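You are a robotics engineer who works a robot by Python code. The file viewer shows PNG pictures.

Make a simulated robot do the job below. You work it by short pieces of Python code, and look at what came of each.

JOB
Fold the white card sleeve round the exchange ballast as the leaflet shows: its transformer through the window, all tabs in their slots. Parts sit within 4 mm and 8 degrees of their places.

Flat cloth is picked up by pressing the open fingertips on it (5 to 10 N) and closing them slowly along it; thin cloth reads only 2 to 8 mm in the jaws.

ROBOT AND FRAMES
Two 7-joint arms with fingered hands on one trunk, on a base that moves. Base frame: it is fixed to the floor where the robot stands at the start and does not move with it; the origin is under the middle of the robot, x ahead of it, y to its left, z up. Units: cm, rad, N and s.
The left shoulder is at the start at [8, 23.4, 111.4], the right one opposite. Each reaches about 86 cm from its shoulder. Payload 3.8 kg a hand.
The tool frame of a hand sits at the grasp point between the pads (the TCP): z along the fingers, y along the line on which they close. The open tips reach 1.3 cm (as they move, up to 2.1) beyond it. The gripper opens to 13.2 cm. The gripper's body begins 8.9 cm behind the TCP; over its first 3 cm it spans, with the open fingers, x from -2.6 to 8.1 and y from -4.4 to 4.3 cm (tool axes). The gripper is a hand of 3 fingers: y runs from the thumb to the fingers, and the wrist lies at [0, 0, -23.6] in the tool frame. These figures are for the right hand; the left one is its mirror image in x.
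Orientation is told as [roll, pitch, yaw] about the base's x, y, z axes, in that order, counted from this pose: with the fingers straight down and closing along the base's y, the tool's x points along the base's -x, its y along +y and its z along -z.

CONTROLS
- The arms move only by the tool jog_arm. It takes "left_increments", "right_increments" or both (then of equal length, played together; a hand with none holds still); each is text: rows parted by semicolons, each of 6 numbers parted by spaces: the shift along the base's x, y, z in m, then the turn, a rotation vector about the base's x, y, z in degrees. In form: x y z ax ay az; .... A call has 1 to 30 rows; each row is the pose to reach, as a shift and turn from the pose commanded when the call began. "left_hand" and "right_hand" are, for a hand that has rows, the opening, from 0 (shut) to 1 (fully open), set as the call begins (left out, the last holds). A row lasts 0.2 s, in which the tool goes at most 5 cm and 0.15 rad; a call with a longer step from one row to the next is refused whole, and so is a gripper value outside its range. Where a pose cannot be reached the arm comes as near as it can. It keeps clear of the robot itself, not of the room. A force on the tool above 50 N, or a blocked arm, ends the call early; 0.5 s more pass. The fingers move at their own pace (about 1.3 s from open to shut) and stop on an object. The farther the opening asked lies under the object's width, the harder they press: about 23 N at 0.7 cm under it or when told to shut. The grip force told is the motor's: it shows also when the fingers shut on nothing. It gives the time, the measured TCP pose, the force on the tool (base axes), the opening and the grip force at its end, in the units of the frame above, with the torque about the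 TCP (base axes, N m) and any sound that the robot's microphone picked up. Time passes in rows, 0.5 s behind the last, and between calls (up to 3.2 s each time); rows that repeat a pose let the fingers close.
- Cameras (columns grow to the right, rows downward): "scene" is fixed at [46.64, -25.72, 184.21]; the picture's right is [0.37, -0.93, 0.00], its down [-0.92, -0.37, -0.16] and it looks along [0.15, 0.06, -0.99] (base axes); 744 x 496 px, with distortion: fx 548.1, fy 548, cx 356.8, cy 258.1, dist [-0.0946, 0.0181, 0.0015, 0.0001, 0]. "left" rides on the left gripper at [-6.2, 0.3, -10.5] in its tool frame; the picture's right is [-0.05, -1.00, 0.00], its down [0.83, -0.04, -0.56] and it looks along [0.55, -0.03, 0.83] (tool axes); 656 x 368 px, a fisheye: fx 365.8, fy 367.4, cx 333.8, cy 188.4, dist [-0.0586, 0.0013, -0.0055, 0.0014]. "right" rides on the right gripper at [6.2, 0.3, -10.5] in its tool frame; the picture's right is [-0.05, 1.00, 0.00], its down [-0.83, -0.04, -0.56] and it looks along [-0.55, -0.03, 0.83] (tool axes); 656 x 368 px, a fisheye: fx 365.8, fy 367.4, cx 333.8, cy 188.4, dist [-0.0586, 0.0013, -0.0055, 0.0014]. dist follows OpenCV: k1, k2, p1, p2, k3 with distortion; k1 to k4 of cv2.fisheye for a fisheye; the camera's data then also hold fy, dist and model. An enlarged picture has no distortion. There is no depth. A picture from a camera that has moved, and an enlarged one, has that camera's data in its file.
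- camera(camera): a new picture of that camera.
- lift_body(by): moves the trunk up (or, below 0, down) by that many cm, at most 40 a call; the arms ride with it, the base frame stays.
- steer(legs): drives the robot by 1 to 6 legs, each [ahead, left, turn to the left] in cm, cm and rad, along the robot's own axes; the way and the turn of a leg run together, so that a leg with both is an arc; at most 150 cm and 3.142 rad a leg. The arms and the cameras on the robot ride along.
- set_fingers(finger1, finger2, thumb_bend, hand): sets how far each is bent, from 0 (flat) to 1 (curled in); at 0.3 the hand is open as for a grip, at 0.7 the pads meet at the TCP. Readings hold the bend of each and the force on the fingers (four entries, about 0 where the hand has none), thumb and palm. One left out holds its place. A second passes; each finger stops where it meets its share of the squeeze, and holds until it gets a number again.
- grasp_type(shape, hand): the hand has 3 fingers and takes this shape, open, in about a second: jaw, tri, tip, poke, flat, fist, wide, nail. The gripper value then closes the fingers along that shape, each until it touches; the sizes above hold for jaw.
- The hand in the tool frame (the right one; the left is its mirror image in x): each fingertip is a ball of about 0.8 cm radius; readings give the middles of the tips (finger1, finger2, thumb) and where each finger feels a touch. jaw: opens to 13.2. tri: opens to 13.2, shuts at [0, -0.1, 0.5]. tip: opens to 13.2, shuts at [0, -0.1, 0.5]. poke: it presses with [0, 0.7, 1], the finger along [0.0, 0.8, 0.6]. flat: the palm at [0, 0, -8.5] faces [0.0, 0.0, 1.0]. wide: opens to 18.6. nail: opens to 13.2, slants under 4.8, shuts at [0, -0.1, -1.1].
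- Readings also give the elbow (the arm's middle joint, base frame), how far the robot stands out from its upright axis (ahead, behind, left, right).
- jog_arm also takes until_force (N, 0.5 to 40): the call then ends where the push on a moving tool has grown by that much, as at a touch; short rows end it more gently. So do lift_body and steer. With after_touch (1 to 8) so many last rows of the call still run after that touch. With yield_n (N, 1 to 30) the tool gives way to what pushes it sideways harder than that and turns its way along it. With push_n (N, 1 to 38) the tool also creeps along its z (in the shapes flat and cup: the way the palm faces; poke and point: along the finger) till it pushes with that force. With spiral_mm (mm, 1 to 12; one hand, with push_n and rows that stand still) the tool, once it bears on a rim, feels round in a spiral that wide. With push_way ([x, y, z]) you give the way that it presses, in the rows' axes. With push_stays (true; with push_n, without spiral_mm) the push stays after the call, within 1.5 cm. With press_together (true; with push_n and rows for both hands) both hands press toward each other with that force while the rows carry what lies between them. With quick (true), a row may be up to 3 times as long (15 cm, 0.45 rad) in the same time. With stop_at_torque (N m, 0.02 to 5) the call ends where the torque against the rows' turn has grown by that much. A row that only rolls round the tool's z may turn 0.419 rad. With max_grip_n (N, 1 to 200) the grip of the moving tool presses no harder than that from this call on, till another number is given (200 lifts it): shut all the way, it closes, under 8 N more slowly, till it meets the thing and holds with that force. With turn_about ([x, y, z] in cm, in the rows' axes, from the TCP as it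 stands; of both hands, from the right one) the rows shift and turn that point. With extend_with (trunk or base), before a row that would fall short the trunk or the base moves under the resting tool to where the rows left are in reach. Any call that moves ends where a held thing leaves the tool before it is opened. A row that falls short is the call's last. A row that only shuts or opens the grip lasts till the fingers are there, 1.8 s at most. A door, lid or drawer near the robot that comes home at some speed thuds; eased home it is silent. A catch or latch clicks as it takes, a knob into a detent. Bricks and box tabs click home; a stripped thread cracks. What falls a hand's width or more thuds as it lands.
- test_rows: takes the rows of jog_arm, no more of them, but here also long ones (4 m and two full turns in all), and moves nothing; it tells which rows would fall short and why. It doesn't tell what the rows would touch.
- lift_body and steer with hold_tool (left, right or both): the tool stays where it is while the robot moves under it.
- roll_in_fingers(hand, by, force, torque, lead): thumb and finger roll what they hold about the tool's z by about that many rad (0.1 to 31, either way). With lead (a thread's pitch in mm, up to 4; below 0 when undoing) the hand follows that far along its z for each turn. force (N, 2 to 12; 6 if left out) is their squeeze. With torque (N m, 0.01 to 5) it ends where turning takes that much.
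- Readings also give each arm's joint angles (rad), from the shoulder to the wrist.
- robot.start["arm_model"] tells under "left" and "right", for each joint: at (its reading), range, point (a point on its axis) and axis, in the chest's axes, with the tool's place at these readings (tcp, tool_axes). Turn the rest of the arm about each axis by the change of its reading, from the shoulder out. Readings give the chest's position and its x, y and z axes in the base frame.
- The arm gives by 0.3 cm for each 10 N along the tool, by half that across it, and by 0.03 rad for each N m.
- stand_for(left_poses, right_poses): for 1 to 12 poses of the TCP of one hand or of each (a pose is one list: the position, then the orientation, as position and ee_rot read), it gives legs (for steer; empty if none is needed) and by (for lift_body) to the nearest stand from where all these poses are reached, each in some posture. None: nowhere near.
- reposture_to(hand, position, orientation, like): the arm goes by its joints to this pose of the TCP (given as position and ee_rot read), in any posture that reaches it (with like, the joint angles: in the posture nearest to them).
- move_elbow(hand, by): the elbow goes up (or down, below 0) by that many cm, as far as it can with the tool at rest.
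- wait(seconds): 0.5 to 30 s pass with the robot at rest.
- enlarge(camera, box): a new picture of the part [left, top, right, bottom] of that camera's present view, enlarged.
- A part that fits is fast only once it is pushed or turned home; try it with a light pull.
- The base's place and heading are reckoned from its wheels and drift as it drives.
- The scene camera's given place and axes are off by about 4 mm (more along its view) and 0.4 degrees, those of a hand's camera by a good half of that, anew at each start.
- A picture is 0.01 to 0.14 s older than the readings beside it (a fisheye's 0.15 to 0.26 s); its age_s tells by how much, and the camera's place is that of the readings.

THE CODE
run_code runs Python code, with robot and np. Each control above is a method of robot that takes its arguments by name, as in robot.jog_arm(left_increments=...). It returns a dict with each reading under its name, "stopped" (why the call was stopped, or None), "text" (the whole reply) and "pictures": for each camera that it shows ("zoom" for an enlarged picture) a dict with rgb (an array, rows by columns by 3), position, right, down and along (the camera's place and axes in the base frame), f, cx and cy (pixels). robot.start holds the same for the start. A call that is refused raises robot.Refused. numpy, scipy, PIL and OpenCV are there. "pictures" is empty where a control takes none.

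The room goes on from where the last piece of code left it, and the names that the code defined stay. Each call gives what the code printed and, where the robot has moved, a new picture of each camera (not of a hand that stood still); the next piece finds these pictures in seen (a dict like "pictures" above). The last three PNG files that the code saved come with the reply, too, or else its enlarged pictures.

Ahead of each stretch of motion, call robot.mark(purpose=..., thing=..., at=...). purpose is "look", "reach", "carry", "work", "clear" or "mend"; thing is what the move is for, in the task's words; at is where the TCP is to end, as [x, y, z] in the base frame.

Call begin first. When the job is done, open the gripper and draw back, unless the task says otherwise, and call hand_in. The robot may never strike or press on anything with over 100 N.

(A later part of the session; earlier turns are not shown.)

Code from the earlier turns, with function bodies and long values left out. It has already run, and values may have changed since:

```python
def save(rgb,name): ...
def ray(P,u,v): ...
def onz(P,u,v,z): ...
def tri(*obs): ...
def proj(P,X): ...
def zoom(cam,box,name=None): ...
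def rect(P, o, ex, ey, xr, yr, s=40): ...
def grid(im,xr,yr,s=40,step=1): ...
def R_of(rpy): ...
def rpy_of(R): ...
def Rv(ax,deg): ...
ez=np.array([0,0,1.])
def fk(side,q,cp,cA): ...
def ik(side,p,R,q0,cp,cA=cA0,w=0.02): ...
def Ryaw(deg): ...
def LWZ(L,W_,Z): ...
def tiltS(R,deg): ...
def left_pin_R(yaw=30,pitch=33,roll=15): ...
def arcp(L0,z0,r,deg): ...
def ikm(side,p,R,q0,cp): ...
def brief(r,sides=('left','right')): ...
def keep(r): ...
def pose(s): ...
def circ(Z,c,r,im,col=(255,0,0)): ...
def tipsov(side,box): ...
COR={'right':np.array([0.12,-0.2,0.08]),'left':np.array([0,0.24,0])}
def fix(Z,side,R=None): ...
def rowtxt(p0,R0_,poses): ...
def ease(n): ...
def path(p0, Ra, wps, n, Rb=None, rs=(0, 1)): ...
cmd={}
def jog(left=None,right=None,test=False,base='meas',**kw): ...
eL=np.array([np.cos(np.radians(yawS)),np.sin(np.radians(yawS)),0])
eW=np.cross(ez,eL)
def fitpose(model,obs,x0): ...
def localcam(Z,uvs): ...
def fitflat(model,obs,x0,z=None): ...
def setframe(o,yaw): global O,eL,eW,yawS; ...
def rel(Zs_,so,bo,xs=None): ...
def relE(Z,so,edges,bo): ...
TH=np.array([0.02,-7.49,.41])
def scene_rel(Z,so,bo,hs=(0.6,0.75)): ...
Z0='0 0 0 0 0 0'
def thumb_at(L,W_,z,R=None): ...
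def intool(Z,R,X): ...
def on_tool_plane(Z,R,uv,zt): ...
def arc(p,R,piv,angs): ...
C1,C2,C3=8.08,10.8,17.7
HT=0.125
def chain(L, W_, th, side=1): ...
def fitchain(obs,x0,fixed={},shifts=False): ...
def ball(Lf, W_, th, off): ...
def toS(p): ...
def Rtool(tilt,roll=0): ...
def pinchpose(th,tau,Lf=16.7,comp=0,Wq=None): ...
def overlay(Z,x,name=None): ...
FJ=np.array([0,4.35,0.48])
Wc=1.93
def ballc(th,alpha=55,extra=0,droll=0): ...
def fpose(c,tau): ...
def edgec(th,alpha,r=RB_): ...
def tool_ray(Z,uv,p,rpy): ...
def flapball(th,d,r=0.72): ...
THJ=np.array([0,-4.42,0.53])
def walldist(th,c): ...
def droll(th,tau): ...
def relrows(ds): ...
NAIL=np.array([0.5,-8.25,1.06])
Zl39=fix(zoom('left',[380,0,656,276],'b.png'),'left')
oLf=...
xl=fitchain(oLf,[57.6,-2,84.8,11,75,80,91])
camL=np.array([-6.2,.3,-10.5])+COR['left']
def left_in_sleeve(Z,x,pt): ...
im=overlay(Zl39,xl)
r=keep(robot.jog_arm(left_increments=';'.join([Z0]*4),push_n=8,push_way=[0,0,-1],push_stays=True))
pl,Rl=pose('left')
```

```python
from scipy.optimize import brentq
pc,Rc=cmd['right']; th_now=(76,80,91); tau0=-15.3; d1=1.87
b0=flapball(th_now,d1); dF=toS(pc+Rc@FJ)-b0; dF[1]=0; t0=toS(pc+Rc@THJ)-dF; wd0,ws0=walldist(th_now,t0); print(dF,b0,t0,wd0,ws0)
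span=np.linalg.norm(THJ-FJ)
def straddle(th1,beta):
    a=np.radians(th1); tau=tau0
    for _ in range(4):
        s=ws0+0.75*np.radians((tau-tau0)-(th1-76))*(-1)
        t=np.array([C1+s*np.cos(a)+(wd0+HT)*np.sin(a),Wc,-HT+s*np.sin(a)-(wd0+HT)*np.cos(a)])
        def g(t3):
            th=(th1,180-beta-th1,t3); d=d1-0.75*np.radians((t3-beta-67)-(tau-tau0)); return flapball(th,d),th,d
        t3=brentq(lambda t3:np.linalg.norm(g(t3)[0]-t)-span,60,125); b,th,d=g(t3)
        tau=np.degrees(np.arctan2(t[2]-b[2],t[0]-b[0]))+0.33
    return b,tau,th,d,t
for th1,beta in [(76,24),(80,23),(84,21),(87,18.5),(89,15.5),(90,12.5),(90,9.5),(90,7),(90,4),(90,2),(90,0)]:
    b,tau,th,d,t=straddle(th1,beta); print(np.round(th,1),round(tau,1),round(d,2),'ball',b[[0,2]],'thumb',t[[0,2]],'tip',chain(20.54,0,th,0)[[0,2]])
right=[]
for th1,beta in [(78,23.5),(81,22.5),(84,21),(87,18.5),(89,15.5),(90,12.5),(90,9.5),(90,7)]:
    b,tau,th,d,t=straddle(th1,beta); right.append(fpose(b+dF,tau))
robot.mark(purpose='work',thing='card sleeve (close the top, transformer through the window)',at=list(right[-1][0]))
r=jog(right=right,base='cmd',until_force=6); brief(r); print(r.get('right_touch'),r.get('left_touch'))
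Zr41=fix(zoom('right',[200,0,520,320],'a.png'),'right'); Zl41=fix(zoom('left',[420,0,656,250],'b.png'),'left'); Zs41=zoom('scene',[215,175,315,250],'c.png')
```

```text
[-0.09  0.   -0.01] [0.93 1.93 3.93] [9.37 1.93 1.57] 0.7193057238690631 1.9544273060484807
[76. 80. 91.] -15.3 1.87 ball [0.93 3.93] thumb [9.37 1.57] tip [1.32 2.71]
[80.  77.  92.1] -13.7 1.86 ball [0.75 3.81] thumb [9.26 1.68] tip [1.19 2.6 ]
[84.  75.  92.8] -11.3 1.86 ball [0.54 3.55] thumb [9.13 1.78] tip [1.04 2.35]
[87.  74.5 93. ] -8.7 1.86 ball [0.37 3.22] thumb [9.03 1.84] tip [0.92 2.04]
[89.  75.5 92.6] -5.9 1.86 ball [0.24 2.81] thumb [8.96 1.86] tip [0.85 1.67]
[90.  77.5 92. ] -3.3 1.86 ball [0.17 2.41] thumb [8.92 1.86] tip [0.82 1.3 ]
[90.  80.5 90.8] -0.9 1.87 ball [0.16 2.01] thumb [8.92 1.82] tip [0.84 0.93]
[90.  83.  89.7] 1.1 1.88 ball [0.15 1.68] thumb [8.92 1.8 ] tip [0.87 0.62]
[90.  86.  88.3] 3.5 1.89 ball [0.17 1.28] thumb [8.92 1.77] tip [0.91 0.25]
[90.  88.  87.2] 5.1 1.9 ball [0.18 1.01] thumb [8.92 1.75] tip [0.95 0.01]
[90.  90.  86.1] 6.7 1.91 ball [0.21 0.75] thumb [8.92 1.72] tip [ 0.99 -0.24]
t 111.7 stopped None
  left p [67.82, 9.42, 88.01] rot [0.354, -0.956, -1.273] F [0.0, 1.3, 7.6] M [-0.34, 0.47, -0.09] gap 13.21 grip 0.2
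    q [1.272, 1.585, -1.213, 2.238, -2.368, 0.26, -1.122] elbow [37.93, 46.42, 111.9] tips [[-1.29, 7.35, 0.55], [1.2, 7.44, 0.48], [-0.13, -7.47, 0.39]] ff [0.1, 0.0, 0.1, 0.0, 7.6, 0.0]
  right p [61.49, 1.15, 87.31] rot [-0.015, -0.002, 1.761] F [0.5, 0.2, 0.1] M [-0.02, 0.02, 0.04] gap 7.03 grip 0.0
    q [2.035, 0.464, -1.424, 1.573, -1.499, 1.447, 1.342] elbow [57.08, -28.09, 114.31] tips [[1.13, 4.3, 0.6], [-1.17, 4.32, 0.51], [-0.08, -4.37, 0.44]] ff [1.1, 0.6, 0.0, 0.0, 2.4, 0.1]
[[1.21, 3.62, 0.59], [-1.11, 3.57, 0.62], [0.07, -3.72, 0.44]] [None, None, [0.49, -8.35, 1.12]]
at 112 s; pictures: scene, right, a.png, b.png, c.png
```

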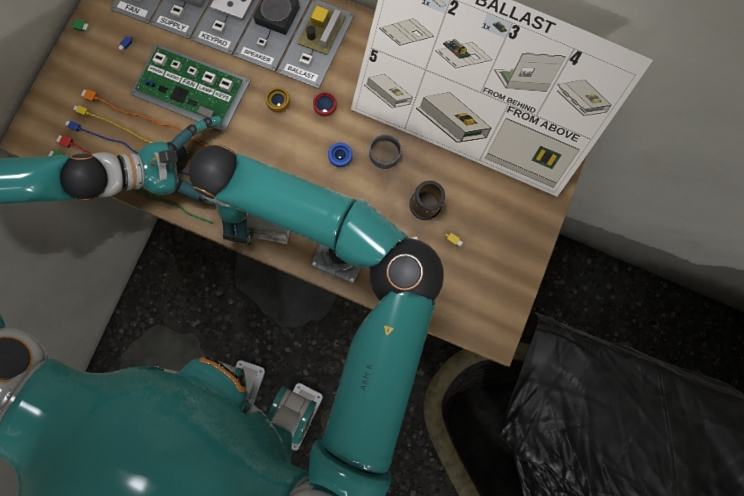

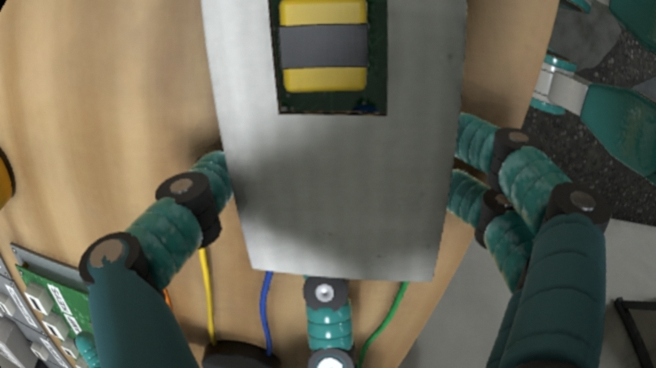

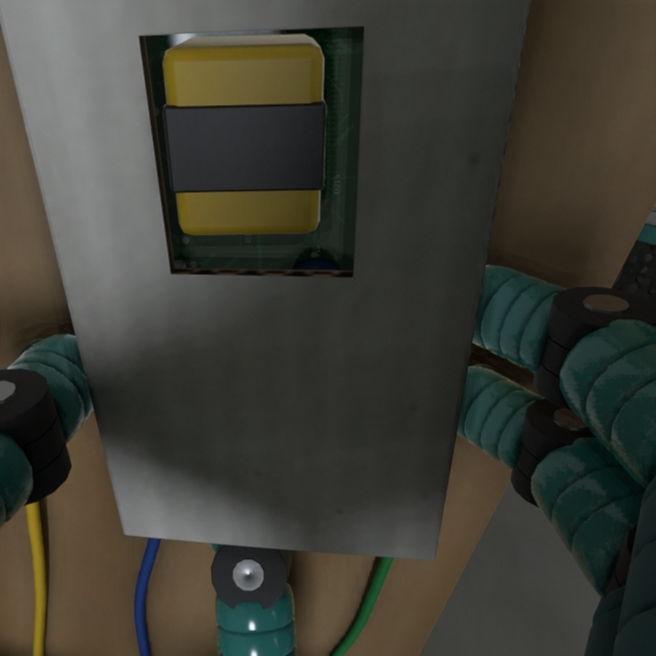

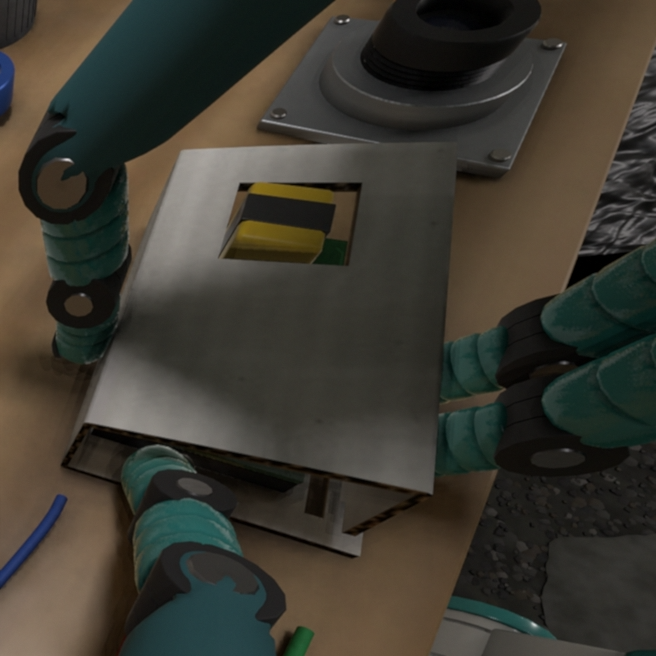

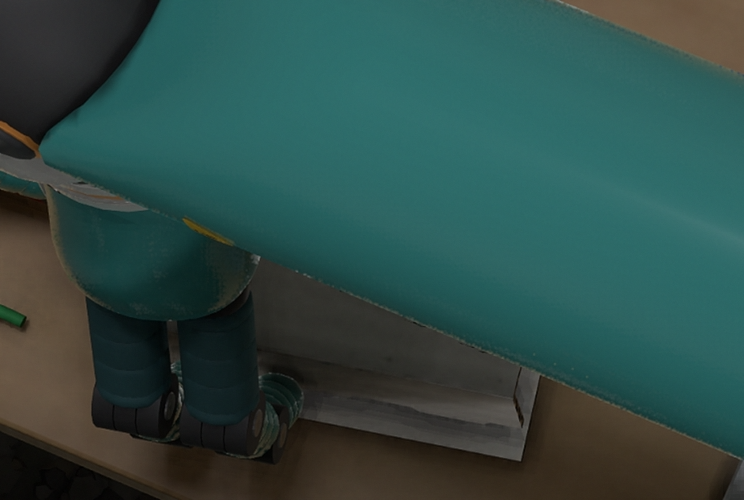

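```python
Zl42=fix(zoom('left',[535,150,625,240],'a.png'),'left')
oLf=[(Zl41,n,uv) for n,uv in [('NL',(361,553)),('sLNL',(323,517)),('sLFL',(304,513))]]+[(Zl41,(10.82,5.87),(85,422),-1),(Zl41,(10.82,-5.87),(181,149),-1),(Zl41,(17.68,-5.87),(456,143),-1),(Zl41,'wNL',(218,259),-1),(Zl41,'wNR',(239,183),-1),(Zl41,'wFL',(349,265),-1),(Zl41,'wFR',(362,183),-1),(Zl41,(17.68,5.87),(431,492),-1),(Zl41,(8.08,5.87),(64,463),0),(Zl41,'FL',(349,534),0)]
xl=fitchain(oLf,[57.6,-2,84.8,11,90,83,90])
print('tip',chain(20.54,0,xl[4:7],0)[[0,2]],'crease3',chain(17.7,0,xl[4:7],0)[[0,2]])
p,R=pose('right'); print('ball',toS(p+R@FJ),'thumb',toS(p+R@THJ))
save(overlay(Zl42,xl),'b.png')
```

```text
[57.64 -1.86 84.92 10.78 93.42 79.39 91.98] 4.2
tip [0.81 0.63] crease3 [1.07 3.45]
ball [0.03 1.89 1.68] thumb [8.8  1.92 1.77]
at 112 s; pictures: a.png, b.png
```

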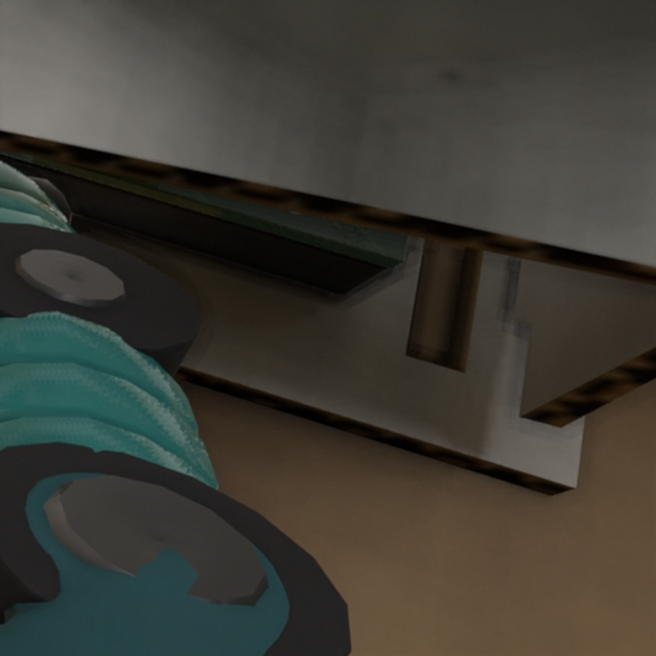

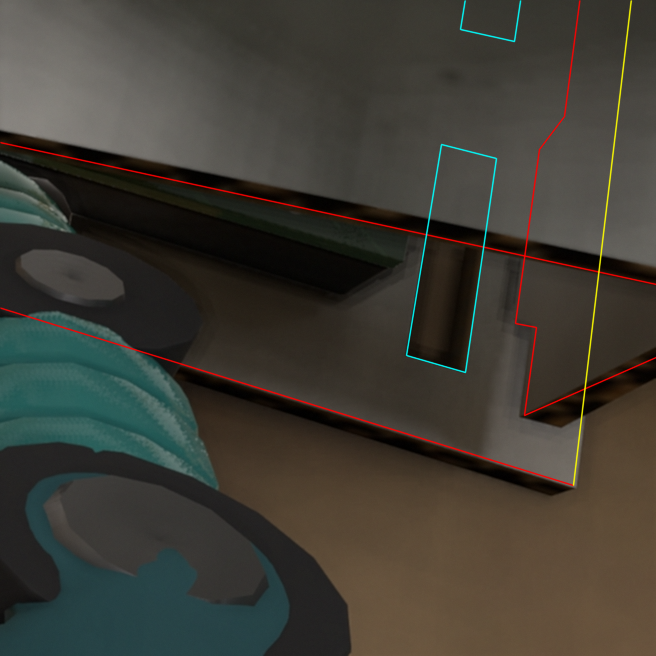

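```python
robot.mark(purpose='work',thing='card sleeve (tabs into the slots)',at=list(fpose(straddle(90,0)[0]+dF+[0.27,0,0],6.7)[0]))
right=[]
for beta,sh in [(6.3,0.12),(5.3,0.23),(4,0.27),(2.8,0.27)]:
    b,tau,th,d,t=straddle(90,beta); right.append(fpose(b+dF+[sh,0,0],tau))
r=jog(right=right,base='cmd',until_force=5); brief(r); print(r.get('right_touch'),r.get('left_touch'))
Zl43=fix(zoom('left',[535,150,625,240],'a.png'),'left'); Zl44=fix(zoom('left',[420,0,656,250],'b.png'),'left')
```

```text
t 113.0 stopped None
  left p [67.76, 9.39, 88.0] rot [0.353, -0.957, -1.272] F [0.6, 3.1, 8.0] M [-0.36, 0.52, -0.13] gap 13.19 grip 0.1
    q [1.272, 1.585, -1.216, 2.236, -2.367, 0.257, -1.124] elbow [37.93, 46.42, 111.9] tips [[-1.29, 7.35, 0.55], [1.2, 7.44, 0.48], [-0.13, -7.47, 0.39]] ff [0.0, 0.0, 0.0, 0.0, 8.2, 0.0]
  right p [61.66, 1.2, 87.07] rot [-0.079, 0.004, 1.763] F [-1.4, -0.4, -0.2] M [-0.03, -0.02, 0.02] gap 6.94 grip 0.0
    q [2.042, 0.473, -1.442, 1.623, -1.56, 1.421, 1.393] elbow [56.88, -28.73, 114.49] tips [[1.13, 4.3, 0.6], [-1.17, 4.32, 0.51], [-0.08, -4.37, 0.44]] ff [1.4, 0.9, 0.1, 0.0, 1.3, 0.0]
[[1.27, 3.74, 0.58], [-1.15, 3.55, 0.58], [0.0, -3.61, 0.35]] [None, None, [0.43, -8.31, 1.12]]
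at 113 s; pictures: scene, right, a.png, b.png
```

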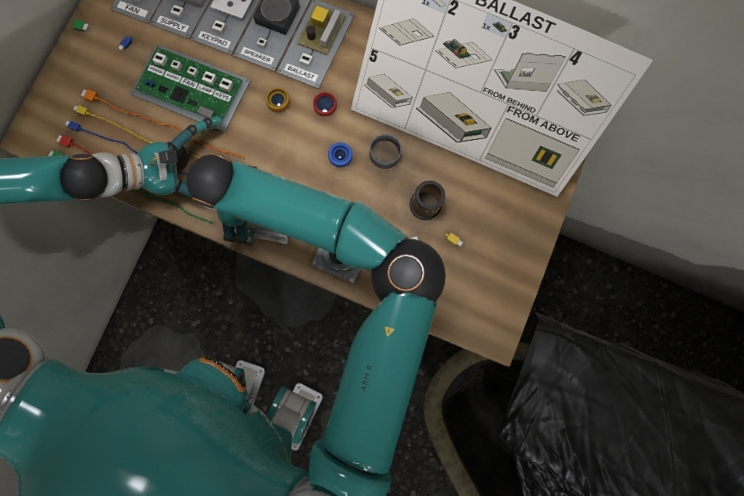

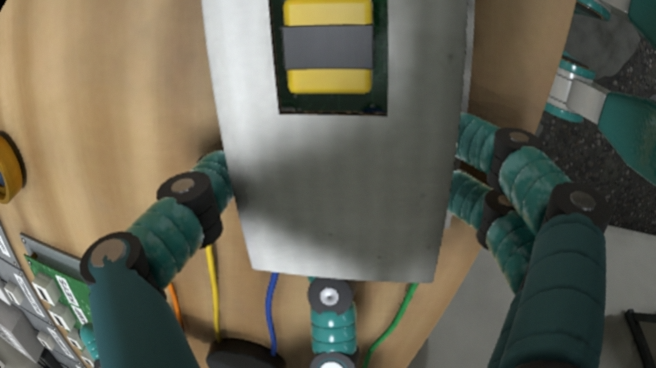

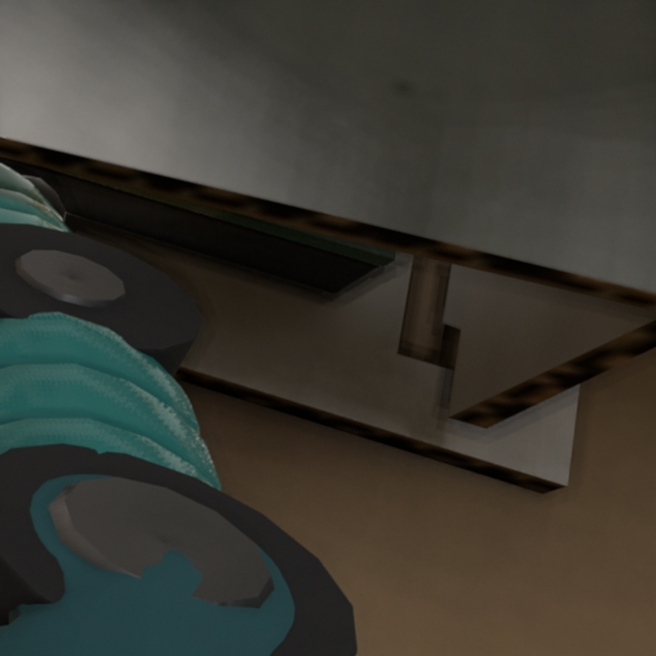

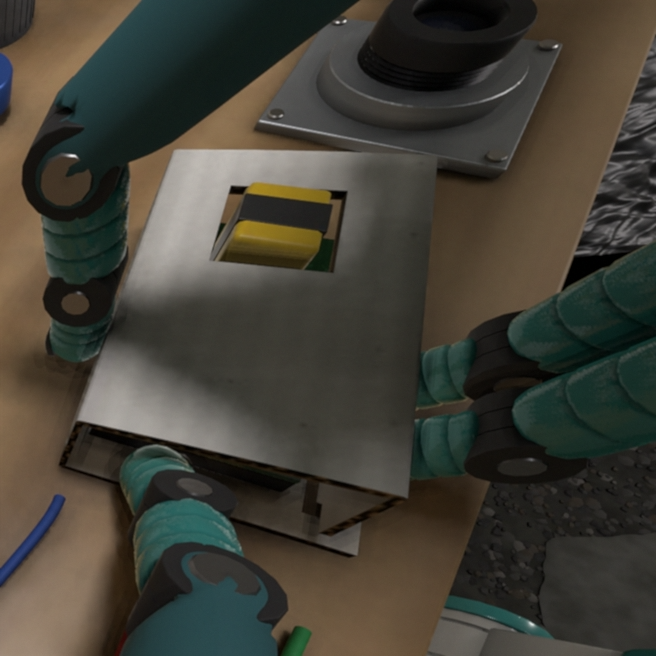

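```python
oLf=[(Zl43,'NL',(568,487)),(Zl43,'sLFL',(398,352)),(Zl43,'FL',(449,418)),(Zl43,'FL',(487,429),-1)]+[(Zl44,(10.82,5.87),(77,421),-1),(Zl44,(10.82,-5.87),(174,149),-1),(Zl44,(17.68,-5.87),(436,155),-1),(Zl44,'wNL',(210,260),-1),(Zl44,'wNR',(231,186),-1),(Zl44,'wFL',(334,272),-1),(Zl44,'wFR',(348,191),-1),(Zl44,(17.68,5.87),(408,496),-1),(Zl44,(8.08,5.87),(61,463),0),(Zl44,'NL',(358,553))]
xl=fitchain(oLf,[57.6,-2,84.8,11,90,87,90])
print('tip',chain(20.54,0,xl[4:7],0)[[0,2]],'crease3',chain(17.7,0,xl[4:7],0)[[0,2]])
# flap's end face against the plane of the left edge
Rs=Rv(ez,xl[3])
def on_left(Z,uv,w=5.87):
    o,d=ray(Z,*uv); o=Rs.T@(o-xl[:3]); d=Rs.T@d; return o+d*(w-o[1])/d[1]
print(on_left(Zl43,(449,418)),on_left(Zl43,(487,429)),on_left(Zl43,(568,487)),on_left(Zl43,(398,352),5.07),on_left(Zl43,(443,324),4.81))
im=overlay(Zl43,xl); save(np.clip(im.astype(float)*1.8,0,255).astype(np.uint8),'a.png')
```

```text
[57.73 -1.8  84.94 10.66 90.62 85.34 92.45] 4.4
tip [1.09 0.24] crease3 [1.17 3.08]
[1.24 5.87 0.55] [0.96 5.87 0.56] [-0.02  5.87 -0.02] [1.43 5.07 0.05] [1.26 4.81 0.31]
at 113 s; pictures: a.png
```

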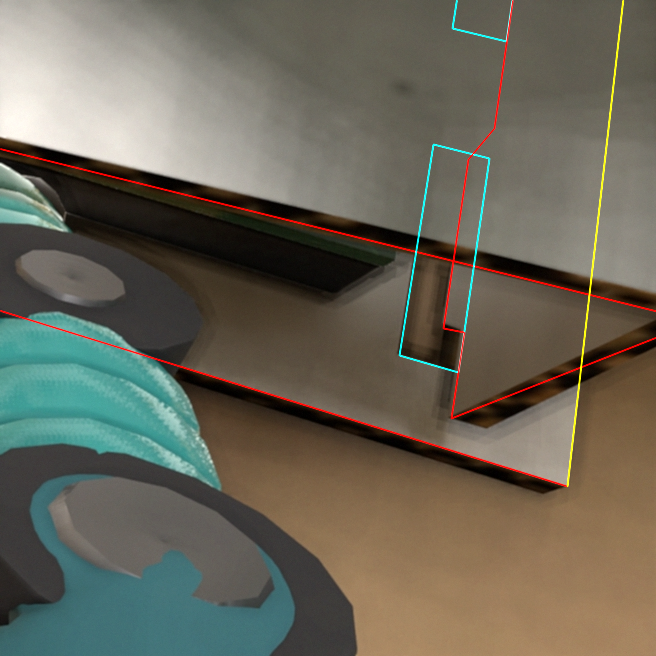

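```python
right=[]
for beta in [2,1.2,0.4,-0.4,-1.2]:
    b,tau,th,d,t=straddle(90,beta); right.append(fpose(b+dF+[0.29,0,0],tau))
r=jog(right=right,base='cmd',until_force=3.5); brief(r); print(r.get('right_touch'),r.get('left_touch')); print([ (k,v) for k,v in r.items() if 'sound' in k or 'heard' in k]); print(r['text'][-250:])
Zl45=fix(zoom('left',[535,150,625,240]),'left'); save(np.clip(Zl45['rgb']*1.8,0,255).astype(np.uint8),'a.png'); Zl46=fix(zoom('left',[420,0,656,250],'b.png'),'left')
```

```text
t 114.2 stopped stopped in row 3 (right hand): the force on the tool changed by as much as was asked; the commanded pose now lies on the row's line, as far along as the tool got
  left p [67.77, 9.39, 88.0] rot [0.355, -0.956, -1.272] F [0.6, 1.6, 8.3] M [-0.33, 0.48, -0.06] gap 13.1 grip 0.1
    q [1.271, 1.585, -1.213, 2.238, -2.37, 0.26, -1.121] elbow [37.64, 46.3, 111.86] tips [[-1.29, 7.35, 0.55], [1.2, 7.44, 0.48], [-0.13, -7.47, 0.39]] ff [0.1, 0.0, 0.0, 0.1, 7.8, 0.0]
  right p [61.61, 1.17, 87.18] rot [-0.089, -0.003, 1.764] F [-1.0, -0.5, 0.4] M [0.01, 0.04, 0.0] gap 7.21 grip 0.0
    q [2.042, 0.48, -1.44, 1.639, -1.571, 1.414, 1.403] elbow [56.96, -28.96, 114.62] tips [[1.13, 4.3, 0.6], [-1.19, 4.28, 0.64], [-0.03, -4.46, 0.44]] ff [0.9, 0.8, 0.0, 0.1, 0.4, 0.1]
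[[1.16, 3.6, 0.56], [-1.08, 3.6, 0.7], [-0.08, -3.67, 0.31]] [None, None, [0.5, -8.33, 1.11]]
[]
]
chest axes: [[0.92, -0.0042, -0.3919], [0.0046, 1.0, 0.0001], [0.3919, -0.0019, 0.92]]
stopped in row 3 (right hand): the force on the tool changed by as much as was asked; the commanded pose now lies on the row's line, as far along as the tool got
at 114 s; pictures: scene, a.png, b.png
```

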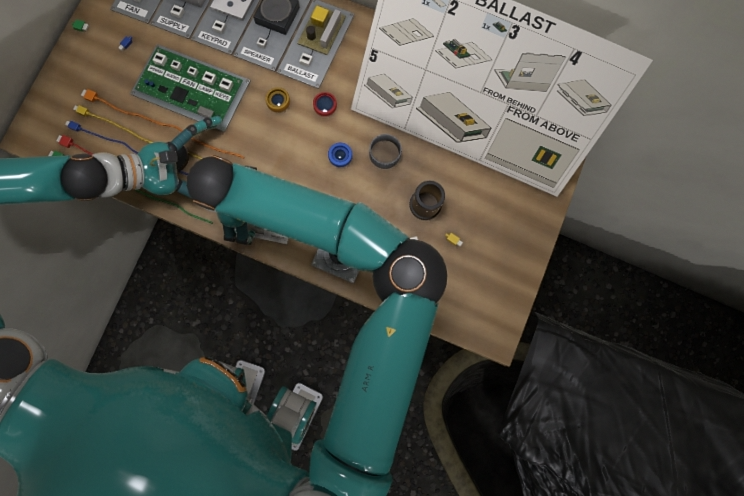

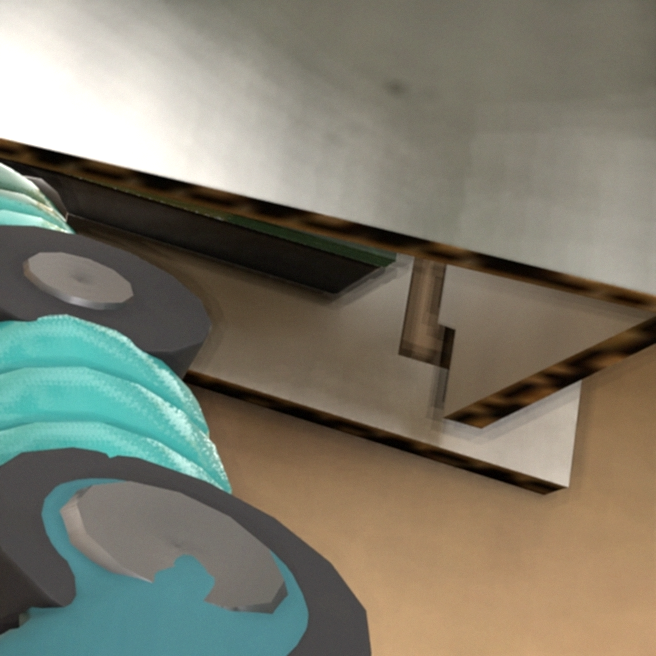

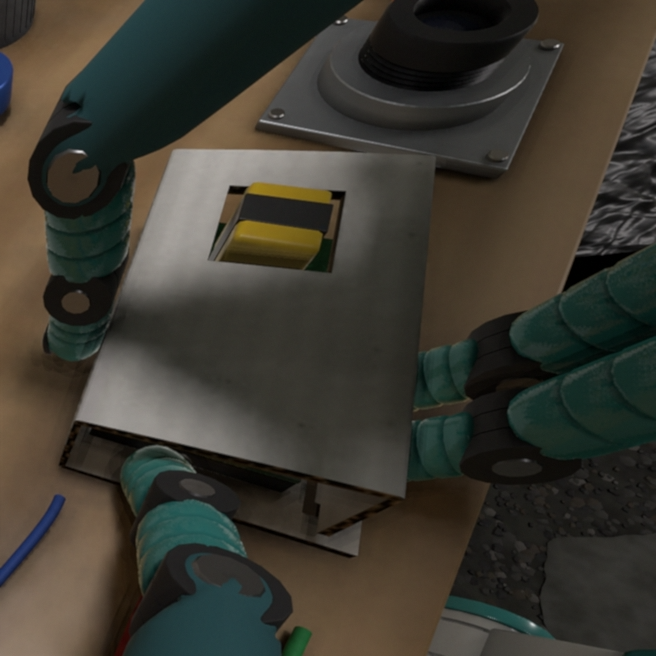

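```python
r=keep(robot.jog_arm(right_increments=';'.join([Z0]*5),push_n=4.5,push_way=[0,0,-1],push_stays=True)); brief(r); print(r.get('right_touch'),r.get('left_touch'))
p,R=pose('right'); print([toS(p+R@np.array(t)) for t in r['right_touch'] if t is not None])
Zl47=fix(zoom('left',[535,150,625,240]),'left'); save(np.clip(Zl47['rgb']*1.8,0,255).astype(np.uint8),'a.png'); Zl48=fix(zoom('left',[420,0,656,250],'b.png'),'left')
```

```text
t 115.8 stopped None
  left p [67.79, 9.4, 88.01] rot [0.355, -0.956, -1.272] F [0.0, 2.0, 8.2] M [-0.33, 0.46, -0.08] gap 13.21 grip 0.1
    q [1.269, 1.583, -1.211, 2.238, -2.372, 0.26, -1.119] elbow [37.64, 46.3, 111.86] tips [[-1.29, 7.35, 0.55], [1.2, 7.44, 0.48], [-0.13, -7.47, 0.39]] ff [0.0, 0.0, 0.0, 0.1, 8.0, 0.1]
  right p [61.66, 1.16, 87.16] rot [-0.095, 0.001, 1.76] F [-1.0, -0.4, 3.9] M [-0.07, 0.23, -0.03] gap 7.07 grip 0.1
    q [2.044, 0.478, -1.442, 1.639, -1.574, 1.415, 1.407] elbow [56.88, -28.91, 114.63] tips [[1.13, 4.3, 0.6], [-1.18, 4.32, 0.55], [0.04, -4.46, 0.32]] ff [3.4, 2.2, 0.0, 0.0, 0.5, 0.1]
[[1.04, 4.34, 1.17], [-1.21, 4.23, 1.2], [-0.06, -3.6, 0.16]] [None, None, [0.4, -8.27, 1.13]]
[array([0.33, 0.83, 0.5 ]), array([0.44, 3.08, 0.48]), array([8.14, 1.95, 2.26])]
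at 116 s; pictures: scene, a.png, b.png
```

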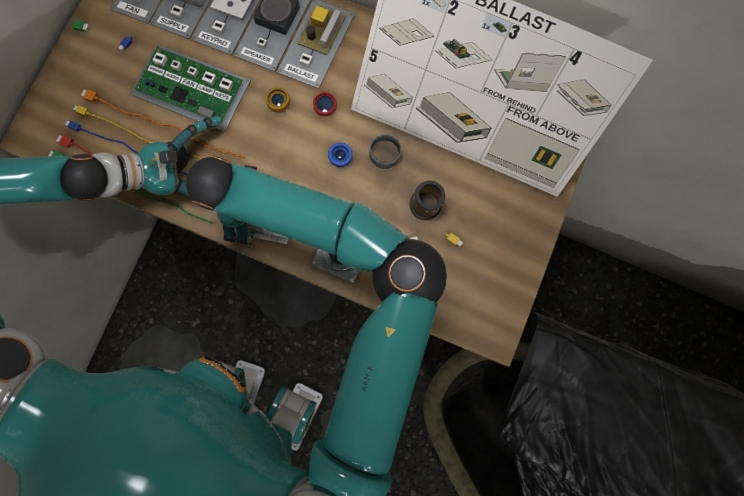

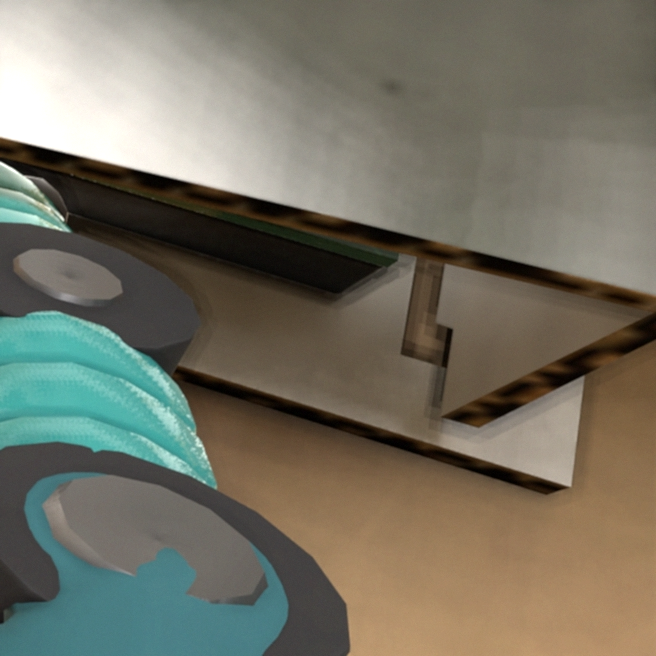

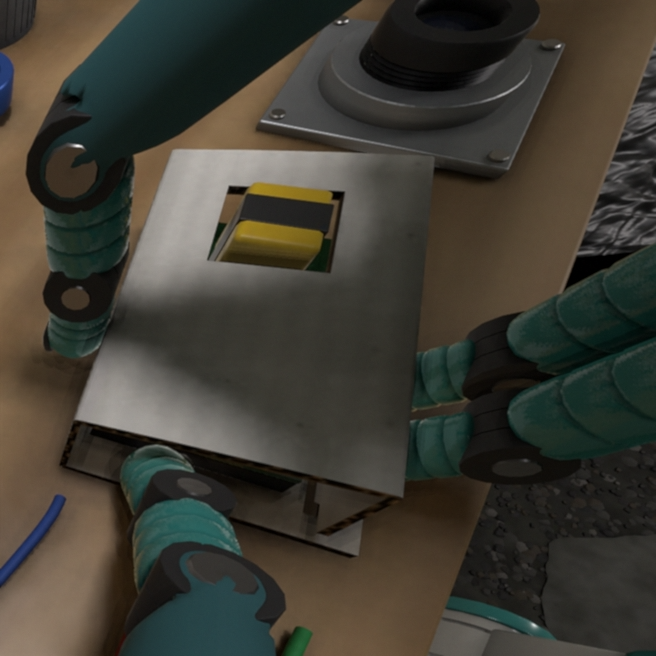

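```python
robot.mark(purpose='work',thing='card sleeve (press the tabs into their slots)',at=list(pose('left')[0]-3.35*eL-0.3*eW+[0,0,2.8]))
r=keep(robot.jog_arm(left_increments=relrows([(0,0.1,0.4),(0,0.8,0.75),(-0.2,1.5,1.4),(-1.0,1.75,2.7),(-2.2,1.3,3.8),(-3.1,0.4,4.05),(-3.35,-0.3,3.7)]))); brief(r); print(r.get('right_touch'),r.get('left_touch'))
pl,Rl=pose('left'); print('nail',toS(pl+Rl@NAIL))
Zl49=fix(zoom('left',[380,0,656,276]),'left'); save(np.clip(Zl49['rgb']*1.4,0,255).astype(np.uint8),'a.png')
```

```text
t 117.7 stopped None
  left p [64.6, 8.55, 91.48] rot [0.383, -0.944, -1.294] F [-0.6, 0.3, 0.3] M [0.01, 0.0, -0.02] gap 13.21 grip 0.0
    q [1.262, 1.67, -1.129, 2.398, -2.416, 0.351, -1.014] elbow [35.77, 47.03, 113.79] tips [[-1.29, 7.35, 0.55], [1.2, 7.44, 0.48], [-0.13, -7.47, 0.39]] ff [0.1, 0.1, 0.1, 0.1, 0.0, 0.0]
  right p [61.64, 1.17, 87.14] rot [-0.095, -0.001, 1.762] F [-0.6, -0.6, 4.8] M [-0.06, 0.22, 0.02] gap 7.04 grip 0.1
    q [2.044, 0.478, -1.442, 1.641, -1.576, 1.415, 1.408] elbow [57.03, -28.93, 114.31] tips [[1.13, 4.3, 0.6], [-1.18, 4.32, 0.55], [0.04, -4.46, 0.32]] ff [2.6, 3.1, 0.0, 0.1, 0.8, 0.1]
[[1.03, 4.1, 1.17], [-1.19, 4.32, 1.2], [0.01, -3.63, 0.15]] None
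nail [1.84 4.96 3.61]
at 118 s; pictures: scene, left, a.png
```

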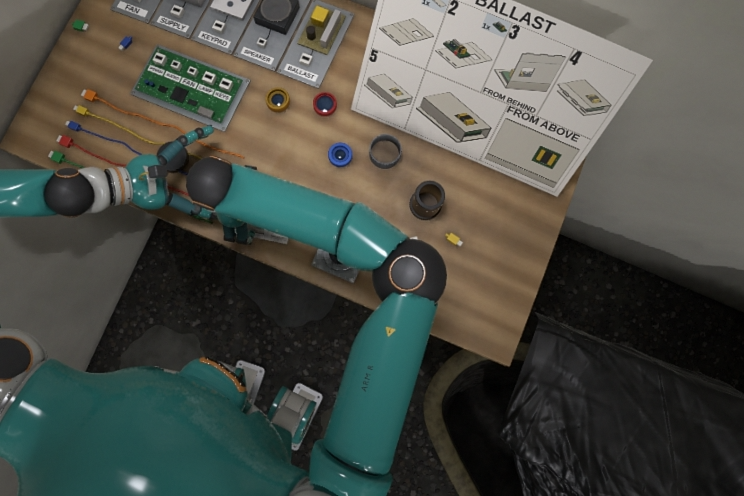

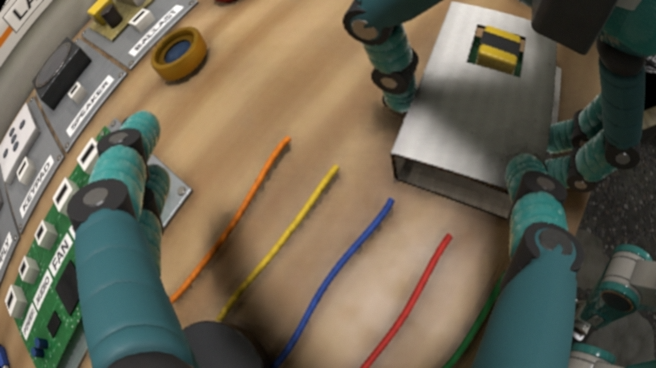

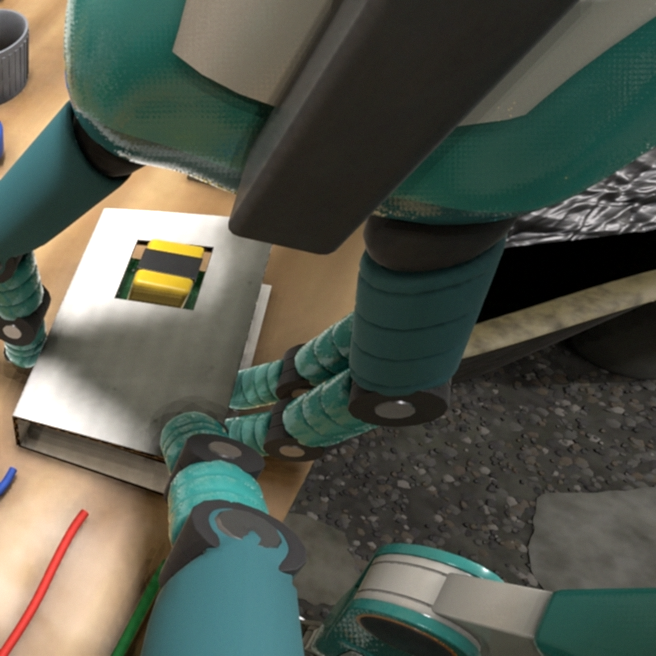

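```python
Zr_a=fix(zoom('right',[200,0,520,320]),'right')
r=keep(robot.jog_arm(left_increments=relrows([(0,0,-z) for z in np.arange(0.12,1.6,0.12)]),until_force=7)); brief(r); print(r.get('right_touch'),r.get('left_touch')); print(r['text'][-330:]); print([k for k in r if k not in robot.start])
pl,Rl=pose('left'); print('nail',toS(pl+Rl@NAIL))
Zr50=fix(zoom('right',[200,0,520,320],'a.png'),'right'); Zl50=fix(zoom('left',[380,0,620,260]),'left'); save(np.clip(Zl50['rgb']*1.3,0,255).astype(np.uint8),'b.png'); Zs50=zoom('scene',[245,215,305,255],'c.png')
```

```text
t 119.8 stopped stopped in row 8 (left hand): the force on the tool changed by as much as was asked; the commanded pose now lies on the row's line, as far along as the tool got
  left p [64.64, 8.5, 90.71] rot [0.371, -0.95, -1.285] F [-0.6, 0.1, 2.0] M [-0.11, 0.18, 0.0] gap 13.21 grip 0.1
    q [1.237, 1.662, -1.126, 2.389, -2.435, 0.342, -1.007] elbow [35.94, 46.87, 113.32] tips [[-1.29, 7.35, 0.55], [1.2, 7.44, 0.48], [-0.13, -7.47, 0.39]] ff [0.0, 0.1, 0.0, 0.0, 2.3, 0.0]
  right p [61.62, 1.17, 87.15] rot [-0.095, 0.001, 1.762] F [-1.0, -1.2, 4.0] M [-0.05, 0.2, -0.03] gap 6.98 grip 0.1
    q [2.046, 0.478, -1.443, 1.641, -1.576, 1.415, 1.408] elbow [57.04, -28.75, 114.56] tips [[1.13, 4.3, 0.6], [-1.18, 4.32, 0.55], [0.04, -4.46, 0.32]] ff [4.4, 2.3, 0.0, 0.1, 0.7, 0.1]
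[[1.06, 4.25, 1.2], [-1.19, 4.32, 1.22], [0.03, -3.54, 0.14]] [None, None, [0.48, -8.4, 1.09]]
.0, 61.3, 30.5]
chest position: [20.33, -6.96, 110.66]
chest axes: [[0.9199, -0.0042, -0.3921], [0.0046, 1.0, 0.0], [0.3921, -0.0019, 0.9199]]
heard: click, click, click
stopped in row 8 (left hand): the force on the tool changed by as much as was asked; the commanded pose now lies on the row's line, as far along as the tool got
['left_touch', 'right_still pressing with', 'right_touch', "left joints allow a turn about the tool's z of", 'heard', 'stopped in row 8 (left hand)']
nail [1.85 4.89 2.91]
at 120 s; pictures: scene, left, a.png, b.png, c.png
```

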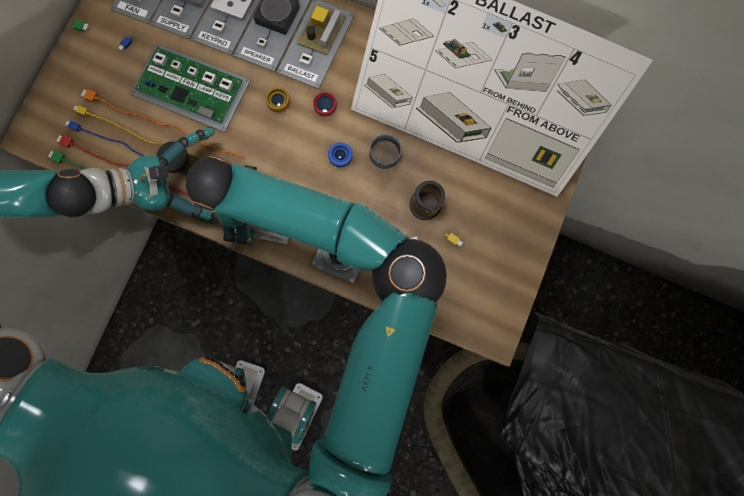

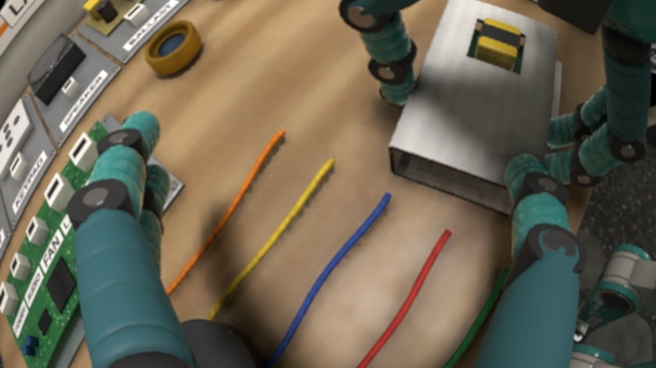

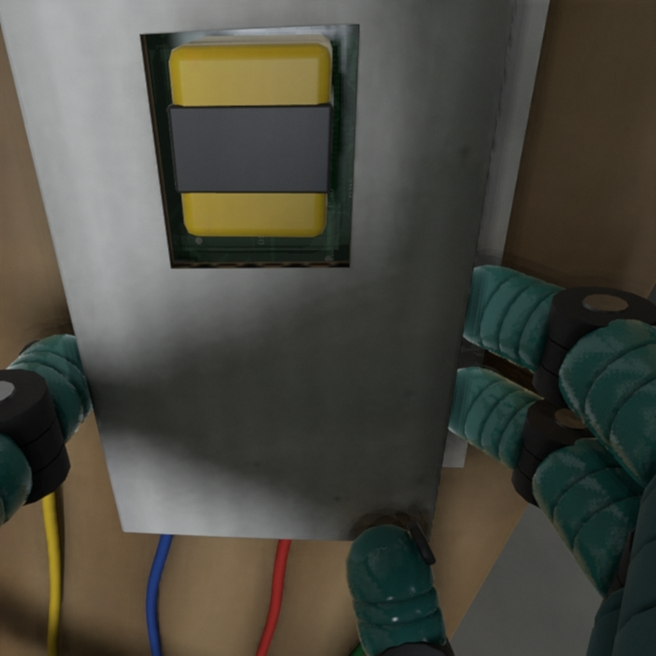

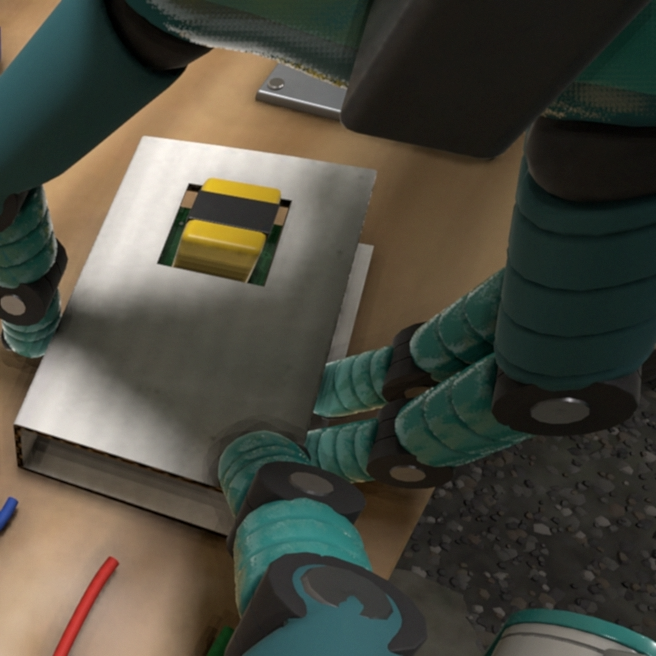

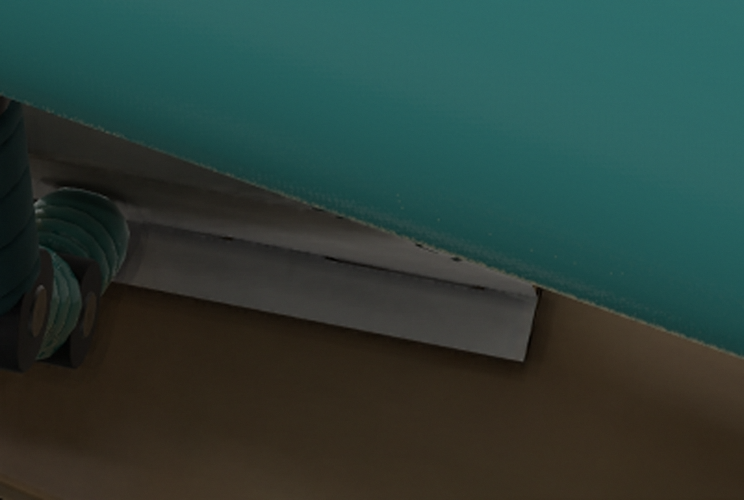

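```python
oRf=[(Zr50,'wNR',(141,34),-1),(Zr50,'wFR',(360,24),-1),(Zr50,'wFL',(350,267),-1),(Zr50,'wNL',(170,267),-1),(Zr50,(10.82,5.87),(123,532),-1),(Zr50,'NL',(463,467))]
xr=fitchain(oRf,[57.4,-1.6,85.2,10.7,90,90,90],{5:90,6:90,4:90})
Rs=Rv(ez,xr[3])
for h in (3.0,3.15):
    P=np.array([Rs.T@(onz(Zr50,*uv,xr[2]+h)-xr[:3]) for uv in [(168,106),(332,106),(329,192),(175,192)]]); print(h,P.mean(0),P[0]-P[1])
oLf=[(Zl50,'wNR',(187,184),-1),(Zl50,'wFR',(292,199),-1),(Zl50,'wFL',(266,287),-1),(Zl50,'wNL',(157,265),-1),(Zl50,(10.82,5.87),(15,424),-1),(Zl50,(10.82,-5.87),(143,136),-1),(Zl50,(17.68,-5.87),(376,171),-1),(Zl50,'NR',(374,245)),(Zl50,(8.08,5.87),(20,467),0)]
xl=fitchain(oLf,[57.6,-1.9,84.9,10.7,90,90,90],{6:90}); Rs=Rv(ez,xl[3])
for h in (3.0,3.15):
    P=np.array([Rs.T@(onz(Zl50,*uv,xl[2]+h)-xl[:3]) for uv in [(198,192),(280,204),(272,232),(189,219)]]); print(h,P.mean(0),P[0]-P[1])
print('window centre',chain(14.235,-2.345,(90,90,90),-1))
```

```text
[57.42 -1.63 85.27 10.24 90.   90.   90.  ] 2.5
3.0 [ 4.67 -2.54  3.  ] [ 2.32 -0.06  0.  ]
3.15 [ 4.65 -2.57  3.15] [ 2.28 -0.06  0.  ]
[57.69 -1.87 84.84 10.57 88.85 91.73 90.  ] 3.0
3.0 [ 4.64 -2.86  3.  ] [2.31 0.05 0.  ]
3.15 [ 4.65 -2.69  3.15] [2.29 0.05 0.  ]
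window centre [ 4.65 -2.35  2.72]
at 120 s; pictures: none, as the robot has not moved
```

```python
pr,Rr=pose('right'); pl,Rl=pose('left')
pE=LWZ(1.0,-21,15); RE=Rtool(8)
robot.mark(purpose='clear',thing='card sleeve',at=list(pE))
r=jog(right=[(pr+[0,0,0.15],Rr),(pr+[0,0,0.4],Rr)],right_hand=0.72); print(r.get('heard'))
pr,Rr=pose('right')
right=path(pr,Rr,[pr+[0,0,9],pE+8*eW+[0,0,1],pE],16,RE)
left=path(pl,Rl,[pl+[0,0,3.5],pl+5*eW+[0,0,7]],16)
t=jog(left,right,test=True)
if 'every row is in reach' in t['text']:
    r=jog(left,right,right_hand=1.0); brief(r); print(r.get('heard'))
    Zs51=zoom('scene',[215,175,315,250],'a.png'); Zr51=fix(zoom('right',[240,120,460,340],'b.png'),'right'); Zl51=fix(zoom('left',[380,0,600,220],'c.png'),'left')
```

```text
None
every row is in reach
left fingertips at the last pose, as now bent (base frame): [[70.2, 16.5, 100.0], [69.8, 17.8, 98.1], [57.8, 9.1, 95.9]]
right fingertips at the last pose, as now bent (base frame): [[57.3, -24.3, 98.6], [56.8, -21.9, 98.7], [68.1, -21.0, 100.3]]
t 124.3 stopped None
  left p [63.72, 13.38, 97.84] rot [0.378, -0.947, -1.29] F [-0.4, -0.5, 0.0] M [-0.01, -0.01, 0.0] gap 13.21 grip 0.0
    q [1.45, 1.941, -1.208, 2.4, -1.52, 0.241, -1.773] elbow [29.57, 47.55, 120.1] tips [[-1.29, 7.35, 0.55], [1.2, 7.44, 0.48], [-0.13, -7.47, 0.39]] ff [0.0, 0.0, 0.0, 0.0, 0.0, 0.0]
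  right p [62.69, -22.06, 100.0] rot [-0.138, -0.006, 1.765] F [-0.3, 0.4, 0.1] M [-0.01, -0.04, -0.01] gap 13.15 grip 0.0
    q [2.046, 1.237, -1.236, 2.053, -1.368, 1.569, 1.096] elbow [48.46, -50.57, 120.67] tips [[1.21, 7.39, 0.61], [-1.23, 7.42, 0.54], [0.07, -7.56, 0.46]] ff [0.1, 0.0, 0.0, 0.0, 0.0, 0.1]
None
at 124 s; pictures: scene, right, left, a.png, b.png, c.png
```

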